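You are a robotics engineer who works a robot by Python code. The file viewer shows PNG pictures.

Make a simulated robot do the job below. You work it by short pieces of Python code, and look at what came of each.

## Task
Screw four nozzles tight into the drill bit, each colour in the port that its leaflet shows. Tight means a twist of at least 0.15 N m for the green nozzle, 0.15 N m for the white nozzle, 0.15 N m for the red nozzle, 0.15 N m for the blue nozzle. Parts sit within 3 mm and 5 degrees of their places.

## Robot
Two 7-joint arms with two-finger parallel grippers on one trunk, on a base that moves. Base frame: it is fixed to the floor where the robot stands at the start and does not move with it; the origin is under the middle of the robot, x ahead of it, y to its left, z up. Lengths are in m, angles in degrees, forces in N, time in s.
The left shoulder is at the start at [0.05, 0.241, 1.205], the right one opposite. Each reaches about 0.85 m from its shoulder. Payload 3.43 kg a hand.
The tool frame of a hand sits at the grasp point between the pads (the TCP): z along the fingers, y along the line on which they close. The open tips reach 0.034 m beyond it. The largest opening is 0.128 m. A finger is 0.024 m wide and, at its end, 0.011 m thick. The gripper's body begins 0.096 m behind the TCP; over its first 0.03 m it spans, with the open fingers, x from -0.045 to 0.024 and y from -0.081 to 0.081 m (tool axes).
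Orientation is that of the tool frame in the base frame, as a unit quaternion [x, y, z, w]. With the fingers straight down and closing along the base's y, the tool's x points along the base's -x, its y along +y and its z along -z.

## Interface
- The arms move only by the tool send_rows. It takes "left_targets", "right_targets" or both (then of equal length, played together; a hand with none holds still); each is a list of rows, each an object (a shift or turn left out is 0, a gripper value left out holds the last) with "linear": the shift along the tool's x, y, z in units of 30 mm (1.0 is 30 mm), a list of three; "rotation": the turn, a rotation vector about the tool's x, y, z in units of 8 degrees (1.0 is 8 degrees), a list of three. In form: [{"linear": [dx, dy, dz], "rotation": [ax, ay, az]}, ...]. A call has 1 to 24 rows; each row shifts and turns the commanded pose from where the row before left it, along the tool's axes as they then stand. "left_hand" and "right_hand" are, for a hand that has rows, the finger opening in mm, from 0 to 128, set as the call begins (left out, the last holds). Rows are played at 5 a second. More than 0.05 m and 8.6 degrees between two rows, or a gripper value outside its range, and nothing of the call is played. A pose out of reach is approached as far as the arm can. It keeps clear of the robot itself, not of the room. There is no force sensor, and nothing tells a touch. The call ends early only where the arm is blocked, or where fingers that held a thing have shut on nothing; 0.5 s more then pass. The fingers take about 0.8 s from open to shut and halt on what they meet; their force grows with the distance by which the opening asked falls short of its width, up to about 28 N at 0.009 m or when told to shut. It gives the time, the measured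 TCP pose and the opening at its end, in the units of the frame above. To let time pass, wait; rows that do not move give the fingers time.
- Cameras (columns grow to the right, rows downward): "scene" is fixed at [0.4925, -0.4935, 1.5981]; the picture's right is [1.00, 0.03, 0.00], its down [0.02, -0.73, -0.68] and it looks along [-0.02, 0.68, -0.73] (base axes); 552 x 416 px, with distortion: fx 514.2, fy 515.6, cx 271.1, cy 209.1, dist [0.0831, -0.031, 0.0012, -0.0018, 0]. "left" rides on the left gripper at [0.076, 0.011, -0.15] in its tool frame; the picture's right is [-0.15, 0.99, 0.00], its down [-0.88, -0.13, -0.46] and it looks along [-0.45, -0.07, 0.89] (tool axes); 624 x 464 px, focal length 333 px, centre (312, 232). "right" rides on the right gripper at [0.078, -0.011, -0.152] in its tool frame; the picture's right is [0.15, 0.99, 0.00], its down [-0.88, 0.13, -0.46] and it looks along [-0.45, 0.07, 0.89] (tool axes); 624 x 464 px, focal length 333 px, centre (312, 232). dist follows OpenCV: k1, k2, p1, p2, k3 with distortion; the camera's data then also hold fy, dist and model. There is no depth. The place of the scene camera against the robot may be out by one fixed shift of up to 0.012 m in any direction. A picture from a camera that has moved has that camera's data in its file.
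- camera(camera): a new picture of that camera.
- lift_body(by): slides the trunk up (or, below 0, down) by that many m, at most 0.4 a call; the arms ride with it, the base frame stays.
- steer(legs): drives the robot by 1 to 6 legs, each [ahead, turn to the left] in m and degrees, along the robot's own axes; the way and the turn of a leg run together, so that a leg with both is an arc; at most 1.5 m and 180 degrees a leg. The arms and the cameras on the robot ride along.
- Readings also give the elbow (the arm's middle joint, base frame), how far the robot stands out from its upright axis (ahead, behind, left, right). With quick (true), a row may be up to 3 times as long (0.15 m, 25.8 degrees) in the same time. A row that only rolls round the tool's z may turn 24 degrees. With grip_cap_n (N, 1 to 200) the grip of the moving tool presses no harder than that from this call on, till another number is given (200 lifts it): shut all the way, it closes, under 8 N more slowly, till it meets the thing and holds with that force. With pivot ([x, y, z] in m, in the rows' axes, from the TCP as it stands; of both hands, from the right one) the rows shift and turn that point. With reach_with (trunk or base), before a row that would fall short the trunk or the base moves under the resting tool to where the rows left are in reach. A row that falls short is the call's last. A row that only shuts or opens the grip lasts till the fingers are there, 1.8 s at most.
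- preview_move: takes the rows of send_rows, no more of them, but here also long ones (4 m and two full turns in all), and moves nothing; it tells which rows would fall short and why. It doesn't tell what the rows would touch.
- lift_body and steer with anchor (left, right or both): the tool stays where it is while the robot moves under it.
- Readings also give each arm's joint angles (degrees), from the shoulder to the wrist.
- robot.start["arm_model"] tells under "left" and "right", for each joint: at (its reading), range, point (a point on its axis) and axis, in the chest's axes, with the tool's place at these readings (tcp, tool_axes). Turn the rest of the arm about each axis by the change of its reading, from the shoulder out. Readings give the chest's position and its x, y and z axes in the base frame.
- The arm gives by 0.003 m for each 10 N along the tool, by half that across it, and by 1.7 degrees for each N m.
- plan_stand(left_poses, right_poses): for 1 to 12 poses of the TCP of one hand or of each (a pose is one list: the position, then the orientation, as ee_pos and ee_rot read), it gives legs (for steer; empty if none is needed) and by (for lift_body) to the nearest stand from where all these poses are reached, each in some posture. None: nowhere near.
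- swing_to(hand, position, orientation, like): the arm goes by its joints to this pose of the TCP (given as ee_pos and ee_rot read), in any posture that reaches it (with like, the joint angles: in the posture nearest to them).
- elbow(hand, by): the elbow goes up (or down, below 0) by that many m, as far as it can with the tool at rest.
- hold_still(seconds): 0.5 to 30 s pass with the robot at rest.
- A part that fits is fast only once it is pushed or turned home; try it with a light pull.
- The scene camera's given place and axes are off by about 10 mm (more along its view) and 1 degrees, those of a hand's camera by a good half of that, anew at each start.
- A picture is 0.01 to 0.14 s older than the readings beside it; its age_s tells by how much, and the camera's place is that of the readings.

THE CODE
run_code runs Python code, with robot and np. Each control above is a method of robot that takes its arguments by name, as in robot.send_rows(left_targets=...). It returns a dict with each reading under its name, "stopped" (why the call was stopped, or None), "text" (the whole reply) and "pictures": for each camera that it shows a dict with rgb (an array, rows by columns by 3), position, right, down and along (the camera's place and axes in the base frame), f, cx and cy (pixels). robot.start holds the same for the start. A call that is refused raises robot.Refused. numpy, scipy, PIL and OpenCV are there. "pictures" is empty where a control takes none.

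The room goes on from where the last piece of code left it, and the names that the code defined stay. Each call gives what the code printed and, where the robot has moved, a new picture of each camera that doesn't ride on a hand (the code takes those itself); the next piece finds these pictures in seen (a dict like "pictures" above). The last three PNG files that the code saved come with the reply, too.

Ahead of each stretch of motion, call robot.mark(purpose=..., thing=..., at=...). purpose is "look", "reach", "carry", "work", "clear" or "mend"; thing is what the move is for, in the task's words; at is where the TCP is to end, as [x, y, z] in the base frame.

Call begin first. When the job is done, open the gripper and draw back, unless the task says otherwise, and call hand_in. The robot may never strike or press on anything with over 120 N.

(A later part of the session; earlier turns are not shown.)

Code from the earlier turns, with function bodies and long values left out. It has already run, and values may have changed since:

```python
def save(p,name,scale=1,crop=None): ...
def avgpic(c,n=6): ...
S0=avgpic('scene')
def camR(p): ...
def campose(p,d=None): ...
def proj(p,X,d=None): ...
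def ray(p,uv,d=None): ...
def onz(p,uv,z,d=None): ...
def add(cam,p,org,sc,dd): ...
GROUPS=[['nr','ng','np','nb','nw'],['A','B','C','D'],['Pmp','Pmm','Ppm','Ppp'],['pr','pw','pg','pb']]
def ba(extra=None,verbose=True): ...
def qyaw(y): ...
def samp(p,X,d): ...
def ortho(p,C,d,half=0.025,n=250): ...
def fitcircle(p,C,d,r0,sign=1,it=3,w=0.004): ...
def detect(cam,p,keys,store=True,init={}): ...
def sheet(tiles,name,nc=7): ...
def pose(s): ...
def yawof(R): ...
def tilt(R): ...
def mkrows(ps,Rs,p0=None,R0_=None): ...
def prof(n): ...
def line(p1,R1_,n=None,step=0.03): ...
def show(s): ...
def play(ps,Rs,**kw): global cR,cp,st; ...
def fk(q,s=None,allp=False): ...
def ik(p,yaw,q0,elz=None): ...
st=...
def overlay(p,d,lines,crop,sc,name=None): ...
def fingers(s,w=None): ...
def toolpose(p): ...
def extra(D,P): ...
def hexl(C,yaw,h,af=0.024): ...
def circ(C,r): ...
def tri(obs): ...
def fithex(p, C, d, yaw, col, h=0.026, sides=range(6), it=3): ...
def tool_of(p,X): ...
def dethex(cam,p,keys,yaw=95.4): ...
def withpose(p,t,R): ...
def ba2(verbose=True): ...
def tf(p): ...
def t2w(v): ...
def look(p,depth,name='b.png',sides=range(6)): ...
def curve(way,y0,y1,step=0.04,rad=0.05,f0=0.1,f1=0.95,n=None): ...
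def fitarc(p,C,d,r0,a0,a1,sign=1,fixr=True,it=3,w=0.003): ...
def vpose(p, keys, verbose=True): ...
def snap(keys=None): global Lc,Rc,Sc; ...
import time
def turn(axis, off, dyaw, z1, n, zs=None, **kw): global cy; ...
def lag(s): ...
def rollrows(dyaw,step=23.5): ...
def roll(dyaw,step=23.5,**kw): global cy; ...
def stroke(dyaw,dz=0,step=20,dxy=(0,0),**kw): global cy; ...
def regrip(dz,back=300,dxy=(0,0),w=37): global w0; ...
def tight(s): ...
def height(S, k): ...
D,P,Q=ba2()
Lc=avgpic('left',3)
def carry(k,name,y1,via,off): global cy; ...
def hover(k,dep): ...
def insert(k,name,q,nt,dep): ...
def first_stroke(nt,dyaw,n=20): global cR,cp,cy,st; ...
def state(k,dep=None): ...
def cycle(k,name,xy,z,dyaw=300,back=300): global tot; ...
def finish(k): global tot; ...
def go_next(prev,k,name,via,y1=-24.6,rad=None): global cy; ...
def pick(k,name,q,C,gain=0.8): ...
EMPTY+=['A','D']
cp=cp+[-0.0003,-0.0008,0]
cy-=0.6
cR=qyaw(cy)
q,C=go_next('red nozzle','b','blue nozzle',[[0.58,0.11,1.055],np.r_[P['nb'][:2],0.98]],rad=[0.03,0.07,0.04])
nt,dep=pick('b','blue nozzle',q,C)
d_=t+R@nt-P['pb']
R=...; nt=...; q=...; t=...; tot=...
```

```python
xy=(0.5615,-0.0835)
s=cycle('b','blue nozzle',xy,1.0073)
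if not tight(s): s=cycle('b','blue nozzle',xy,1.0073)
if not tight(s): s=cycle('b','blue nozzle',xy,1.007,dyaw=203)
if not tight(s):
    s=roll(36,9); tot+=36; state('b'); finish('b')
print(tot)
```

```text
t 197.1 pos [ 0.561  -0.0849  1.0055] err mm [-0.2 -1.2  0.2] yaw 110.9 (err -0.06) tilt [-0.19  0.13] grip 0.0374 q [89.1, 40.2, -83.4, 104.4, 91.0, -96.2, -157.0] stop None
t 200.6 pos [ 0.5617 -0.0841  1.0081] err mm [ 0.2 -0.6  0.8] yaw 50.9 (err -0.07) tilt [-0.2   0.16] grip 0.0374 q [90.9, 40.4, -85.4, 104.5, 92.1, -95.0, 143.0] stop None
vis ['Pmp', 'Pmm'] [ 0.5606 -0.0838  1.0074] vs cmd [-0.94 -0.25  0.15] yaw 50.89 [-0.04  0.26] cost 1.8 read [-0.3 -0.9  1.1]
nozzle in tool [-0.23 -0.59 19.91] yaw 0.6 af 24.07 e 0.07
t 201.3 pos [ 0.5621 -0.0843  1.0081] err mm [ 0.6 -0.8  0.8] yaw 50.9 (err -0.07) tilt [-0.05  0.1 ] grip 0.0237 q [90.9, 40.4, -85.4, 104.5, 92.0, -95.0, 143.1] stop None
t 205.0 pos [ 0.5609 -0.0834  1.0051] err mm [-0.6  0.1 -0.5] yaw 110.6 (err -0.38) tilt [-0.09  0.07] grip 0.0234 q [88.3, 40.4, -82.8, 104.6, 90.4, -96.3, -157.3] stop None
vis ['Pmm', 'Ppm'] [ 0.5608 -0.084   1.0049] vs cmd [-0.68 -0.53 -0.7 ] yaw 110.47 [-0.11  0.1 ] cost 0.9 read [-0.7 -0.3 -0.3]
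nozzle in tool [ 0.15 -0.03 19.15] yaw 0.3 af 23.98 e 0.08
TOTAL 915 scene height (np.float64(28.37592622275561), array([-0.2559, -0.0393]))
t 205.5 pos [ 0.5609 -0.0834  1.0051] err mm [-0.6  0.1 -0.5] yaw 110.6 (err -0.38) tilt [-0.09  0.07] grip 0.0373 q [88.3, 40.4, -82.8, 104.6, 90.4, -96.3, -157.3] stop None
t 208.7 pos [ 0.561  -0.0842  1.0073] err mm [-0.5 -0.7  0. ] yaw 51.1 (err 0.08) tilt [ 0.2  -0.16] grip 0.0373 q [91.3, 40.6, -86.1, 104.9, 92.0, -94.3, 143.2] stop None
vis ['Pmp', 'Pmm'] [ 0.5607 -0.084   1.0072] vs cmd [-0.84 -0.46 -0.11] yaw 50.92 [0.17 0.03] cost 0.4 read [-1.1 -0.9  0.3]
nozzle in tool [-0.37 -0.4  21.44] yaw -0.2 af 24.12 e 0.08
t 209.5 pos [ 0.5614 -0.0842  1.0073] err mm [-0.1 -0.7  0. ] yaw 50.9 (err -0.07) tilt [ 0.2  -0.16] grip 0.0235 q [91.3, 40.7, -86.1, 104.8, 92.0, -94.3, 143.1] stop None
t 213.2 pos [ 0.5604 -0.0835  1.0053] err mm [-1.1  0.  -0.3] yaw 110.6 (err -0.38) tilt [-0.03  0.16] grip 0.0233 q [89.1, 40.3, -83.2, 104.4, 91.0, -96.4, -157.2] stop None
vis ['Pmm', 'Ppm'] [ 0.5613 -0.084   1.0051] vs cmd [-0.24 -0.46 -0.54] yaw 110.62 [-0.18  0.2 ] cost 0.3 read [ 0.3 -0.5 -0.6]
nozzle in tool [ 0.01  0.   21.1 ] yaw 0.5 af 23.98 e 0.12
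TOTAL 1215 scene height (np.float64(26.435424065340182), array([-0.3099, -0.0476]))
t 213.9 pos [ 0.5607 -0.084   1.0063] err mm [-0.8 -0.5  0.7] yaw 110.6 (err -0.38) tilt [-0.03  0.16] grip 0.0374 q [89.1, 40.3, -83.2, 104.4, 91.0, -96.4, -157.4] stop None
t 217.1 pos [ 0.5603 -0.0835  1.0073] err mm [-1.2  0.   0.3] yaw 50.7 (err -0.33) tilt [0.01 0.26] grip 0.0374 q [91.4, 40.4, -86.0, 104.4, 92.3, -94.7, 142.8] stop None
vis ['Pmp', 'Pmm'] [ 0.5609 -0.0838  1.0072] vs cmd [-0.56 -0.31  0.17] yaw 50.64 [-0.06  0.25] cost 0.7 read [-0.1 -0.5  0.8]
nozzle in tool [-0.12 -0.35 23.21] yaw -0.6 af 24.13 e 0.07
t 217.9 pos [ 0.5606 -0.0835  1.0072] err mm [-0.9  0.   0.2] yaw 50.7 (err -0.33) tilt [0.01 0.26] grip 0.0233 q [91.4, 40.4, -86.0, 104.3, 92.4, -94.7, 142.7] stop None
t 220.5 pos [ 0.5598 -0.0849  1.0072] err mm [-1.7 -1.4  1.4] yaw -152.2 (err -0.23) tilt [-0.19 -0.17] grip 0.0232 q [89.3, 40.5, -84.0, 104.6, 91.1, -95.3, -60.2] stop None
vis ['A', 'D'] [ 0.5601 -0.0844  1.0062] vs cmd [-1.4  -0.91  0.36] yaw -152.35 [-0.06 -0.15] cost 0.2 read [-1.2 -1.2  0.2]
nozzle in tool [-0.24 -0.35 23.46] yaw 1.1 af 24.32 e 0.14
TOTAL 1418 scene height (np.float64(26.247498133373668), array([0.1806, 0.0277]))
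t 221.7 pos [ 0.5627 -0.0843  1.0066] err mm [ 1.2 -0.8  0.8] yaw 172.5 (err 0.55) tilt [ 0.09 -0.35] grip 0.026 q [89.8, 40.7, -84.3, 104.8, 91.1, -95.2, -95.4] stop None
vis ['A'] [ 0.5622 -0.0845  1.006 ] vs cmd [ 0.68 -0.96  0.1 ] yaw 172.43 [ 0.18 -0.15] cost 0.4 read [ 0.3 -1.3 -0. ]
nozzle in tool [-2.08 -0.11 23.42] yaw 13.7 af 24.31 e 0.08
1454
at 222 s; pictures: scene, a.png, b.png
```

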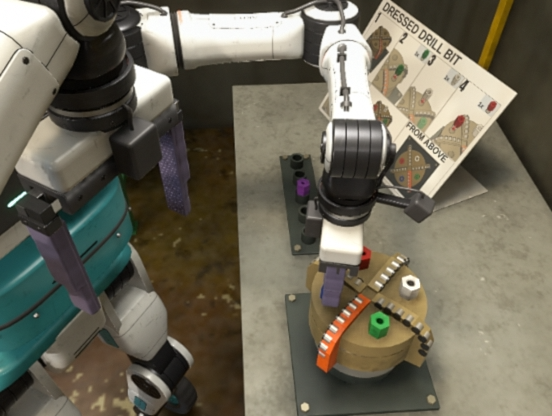

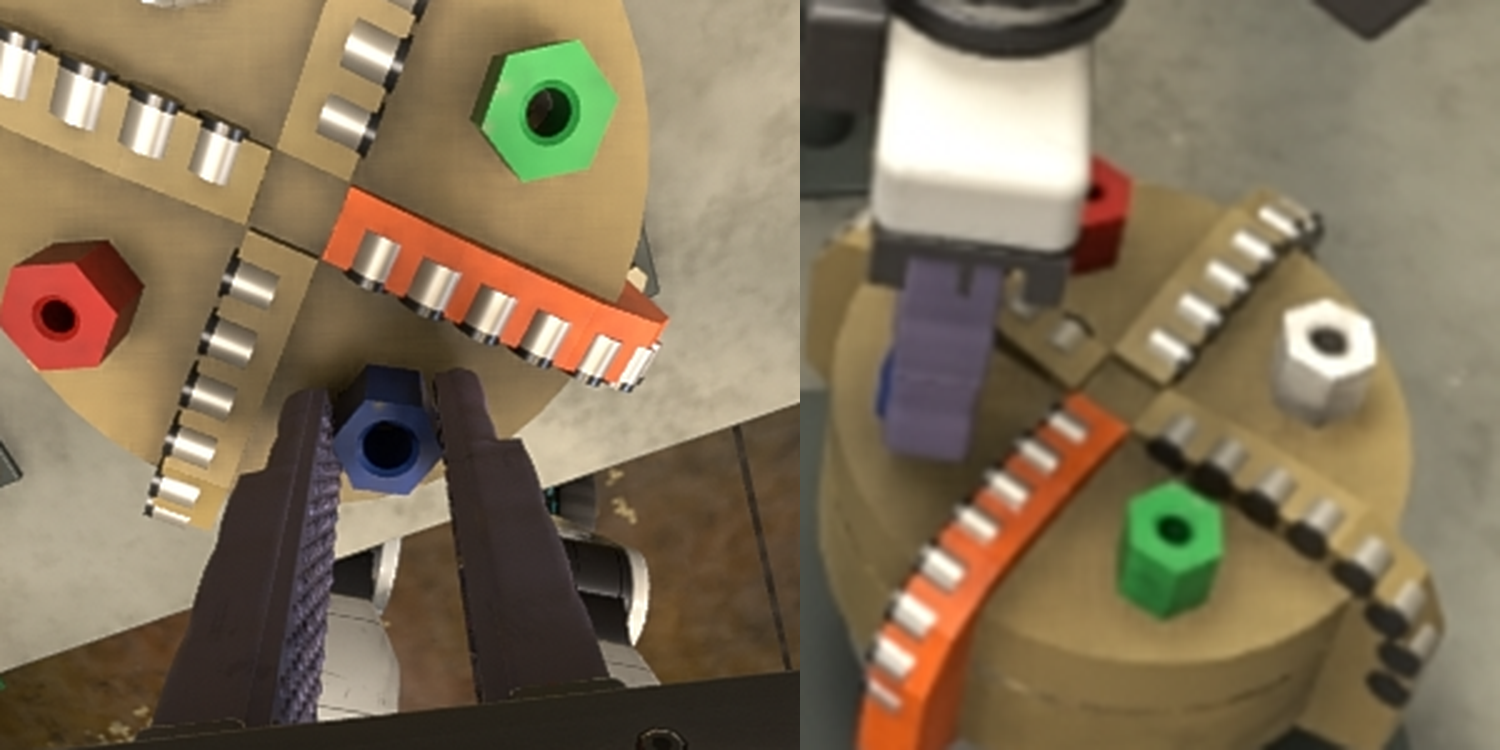

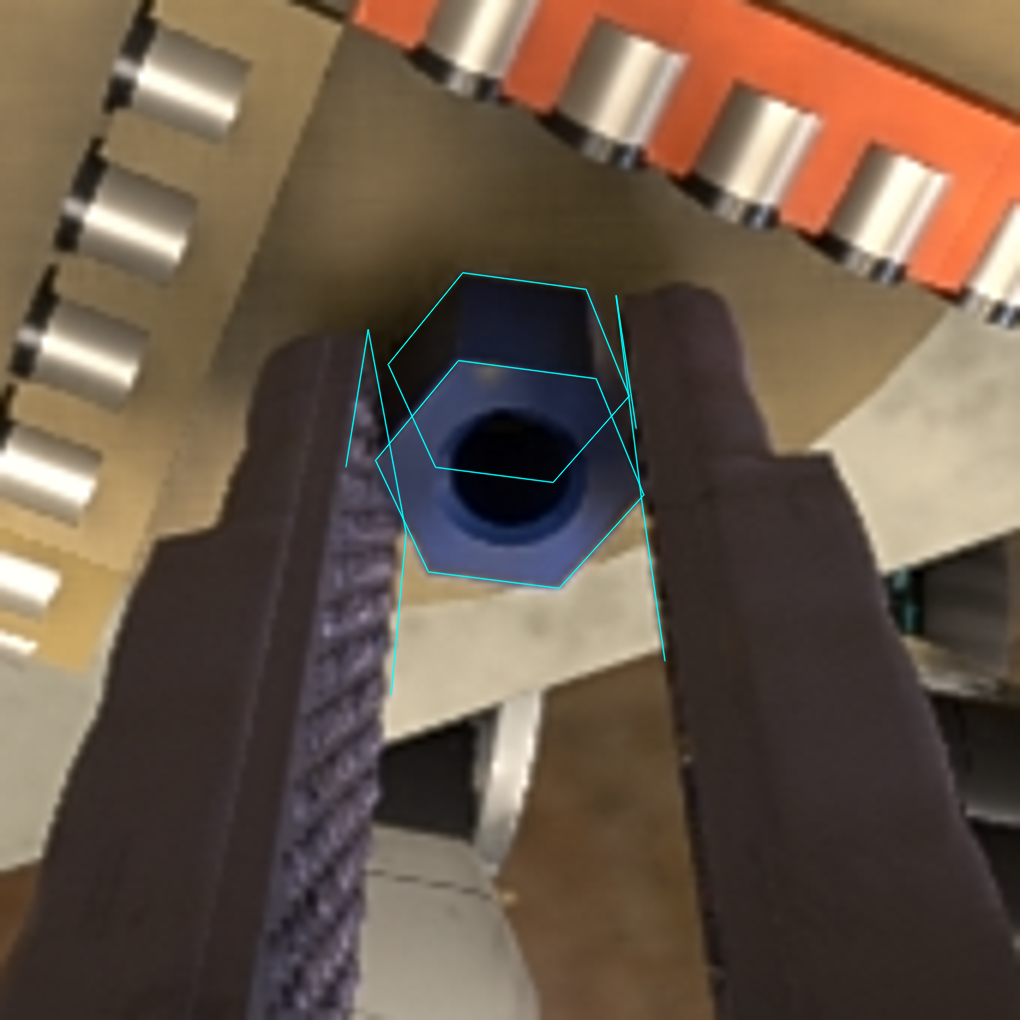

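```python
h=np.array([0.56,0.0,1.13])
robot.mark(purpose='clear',thing='blue nozzle',at=[float(v) for v in h])
play([cp],[cR],left_hand=40)
ps,Rs=curve([np.r_[cp[:2],1.08],h],cy,cy,rad=0.04,step=0.03)
pv=robot.preview_move(left_targets=mkrows(ps,Rs))['text']; print(len(ps),pv); assert pv.startswith('every')
play(ps,Rs); time.sleep(1.0)
Lf=avgpic('left',3); Sf=avgpic('scene',3); q=vpose(Lf,GROUPS[2]+GROUPS[1])
for k,y0 in zip('gwrb',(84,85,78,66)):
    C,y,af,e=fithex(q,P['p'+k]+[0,0,0.0262],D['left'],y0,'')
    print(k,'height',height(Sf,k),'xy off mm',((C-P['p'+k])*1000)[:2].round(2),'yaw',round(y,1),'at release',y0,round(e,2))
print('purple',(fitcircle(Sf,P['np'],D['scene'],0.003)[0]-fitcircle(S0,P['np'],D['scene'],0.003)[0])*1000)
save(Lf,'a.png',2); save(Sf,'b.png',3,(220,0,552,416))
```

```text
t 222.5 pos [ 0.5612 -0.0836  1.006 ] err mm [-0.3 -0.1  0.2] yaw 171.7 (err -0.26) tilt [ 0.11 -0.01] grip 0.0399 q [89.8, 40.5, -84.4, 104.8, 91.2, -95.5, -96.0] stop None
8 every row is in reach
t 224.4 pos [0.5572 0.0008 1.1299] err mm [-2.8  0.8 -0.1] yaw 171.7 (err -0.26) tilt [ 0.22 -0.13] grip 0.0399 q [109.0, 52.9, -83.3, 108.8, 108.3, -106.6, -101.2] stop None
vis ['Pmp', 'Ppp', 'A', 'D'] [0.559  0.0015 1.1294] vs cmd [-1.04  1.48 -0.65] yaw 171.70 [0.14 0.02] cost 1.7 read [-0.3  0.8 -1. ]
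g height (np.float64(25.70949741222327), array([0.0474, 0.0139])) xy off mm [0.11 0.4 ] yaw 85.6 at release 84 0.08
w height (np.float64(25.654826943415884), array([0.0815, 0.028 ])) xy off mm [-0.66  0.85] yaw 84.8 at release 85 0.43
r height (np.float64(25.405705307830853), array([-0.1498, -0.0322])) xy off mm [-0.34 -0.15] yaw 77.8 at release 78 0.07
b height (np.float64(25.62623132867002), array([0.0751, 0.0115])) xy off mm [-0.27  0.02] yaw 66.3 at release 66 0.07
purple [-0.0747 -0.1001  0.    ]
at 224 s; pictures: scene, a.png, b.png
```

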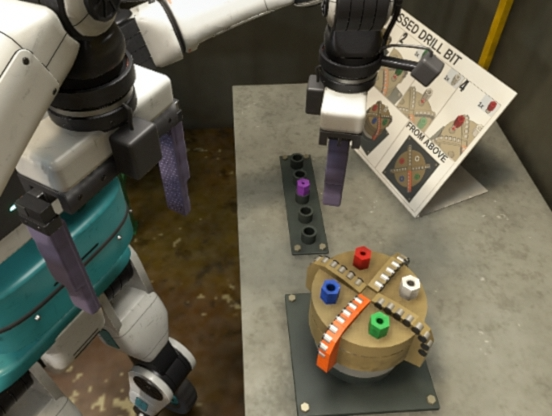

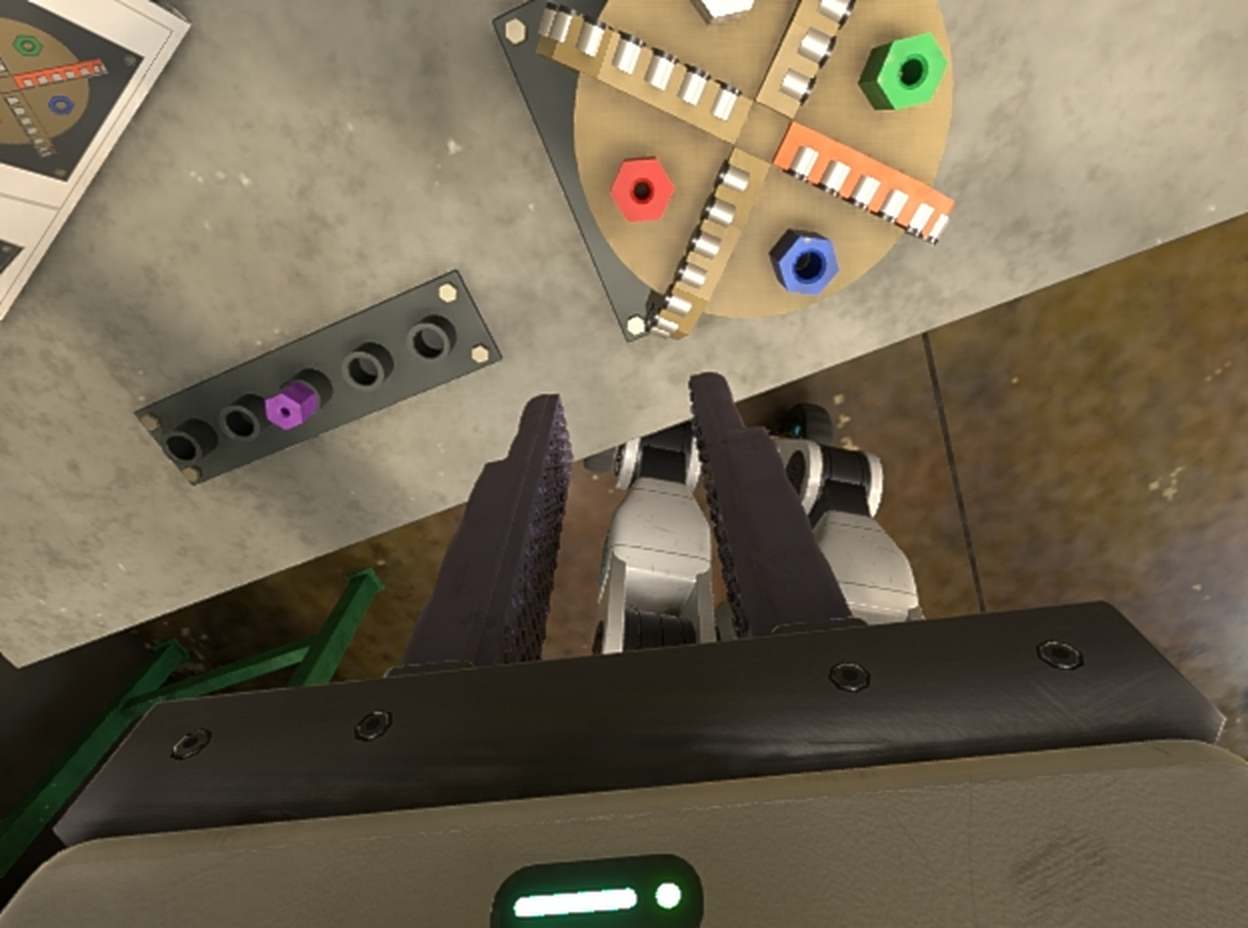

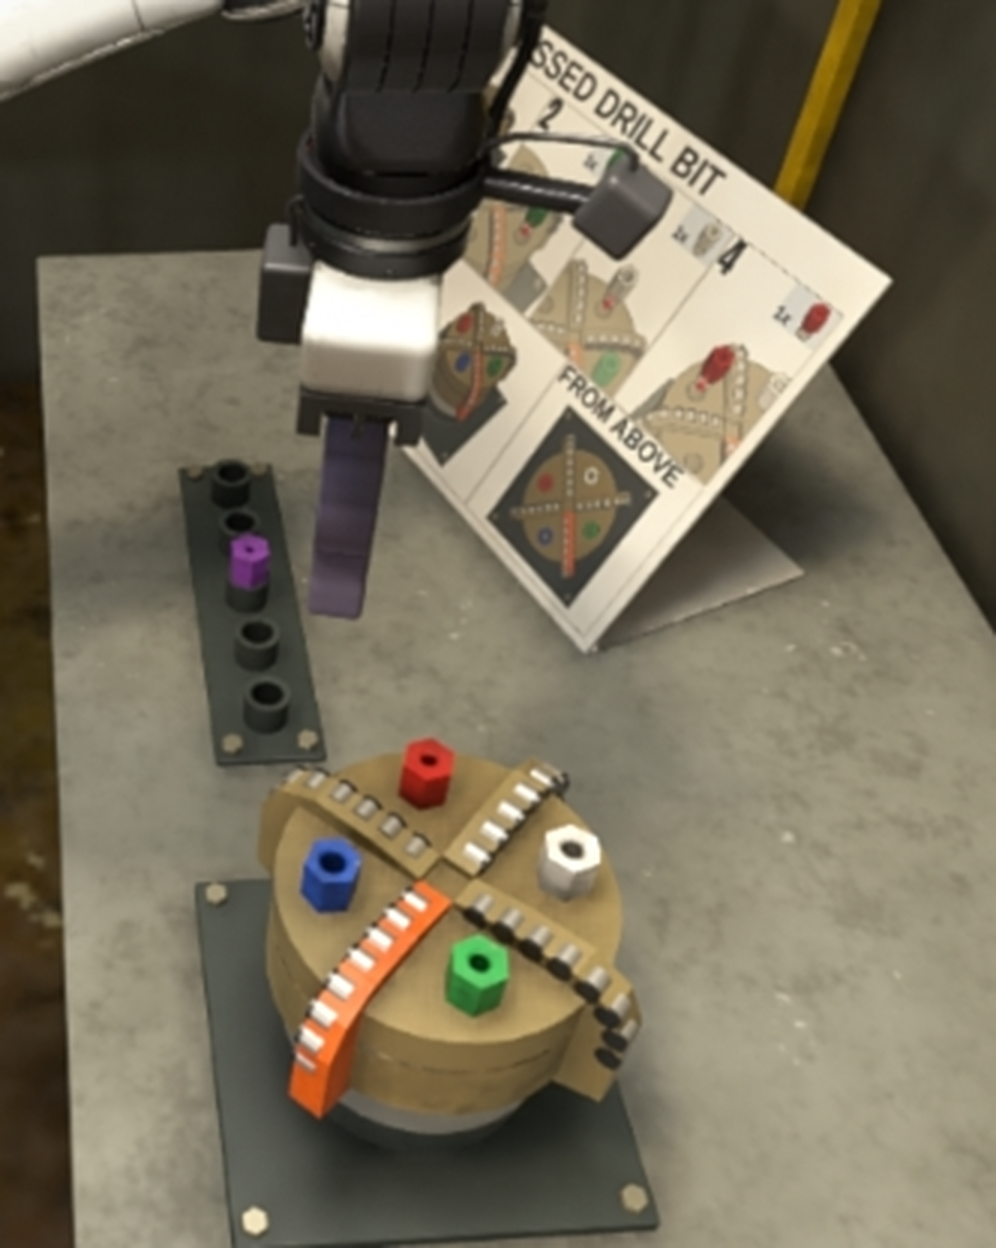

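```python
q=vpose(Lc,['A'],verbose=False)
for k,y0 in zip('gwr',(85,85,78)):
    C,y,af,e=fithex(q,P['p'+k]+[0,0,0.0262],D['left'],y0,''); print(k,round(y,1),round(af*1000,1),round(e,2))
```

```text
g 84.9 24.3 0.07
w 86.0 24.9 0.14
r 77.8 24.3 0.06
at 224 s; pictures: none, as the robot has not moved
```

Request:
hand_in()

```text
Handed in.
```

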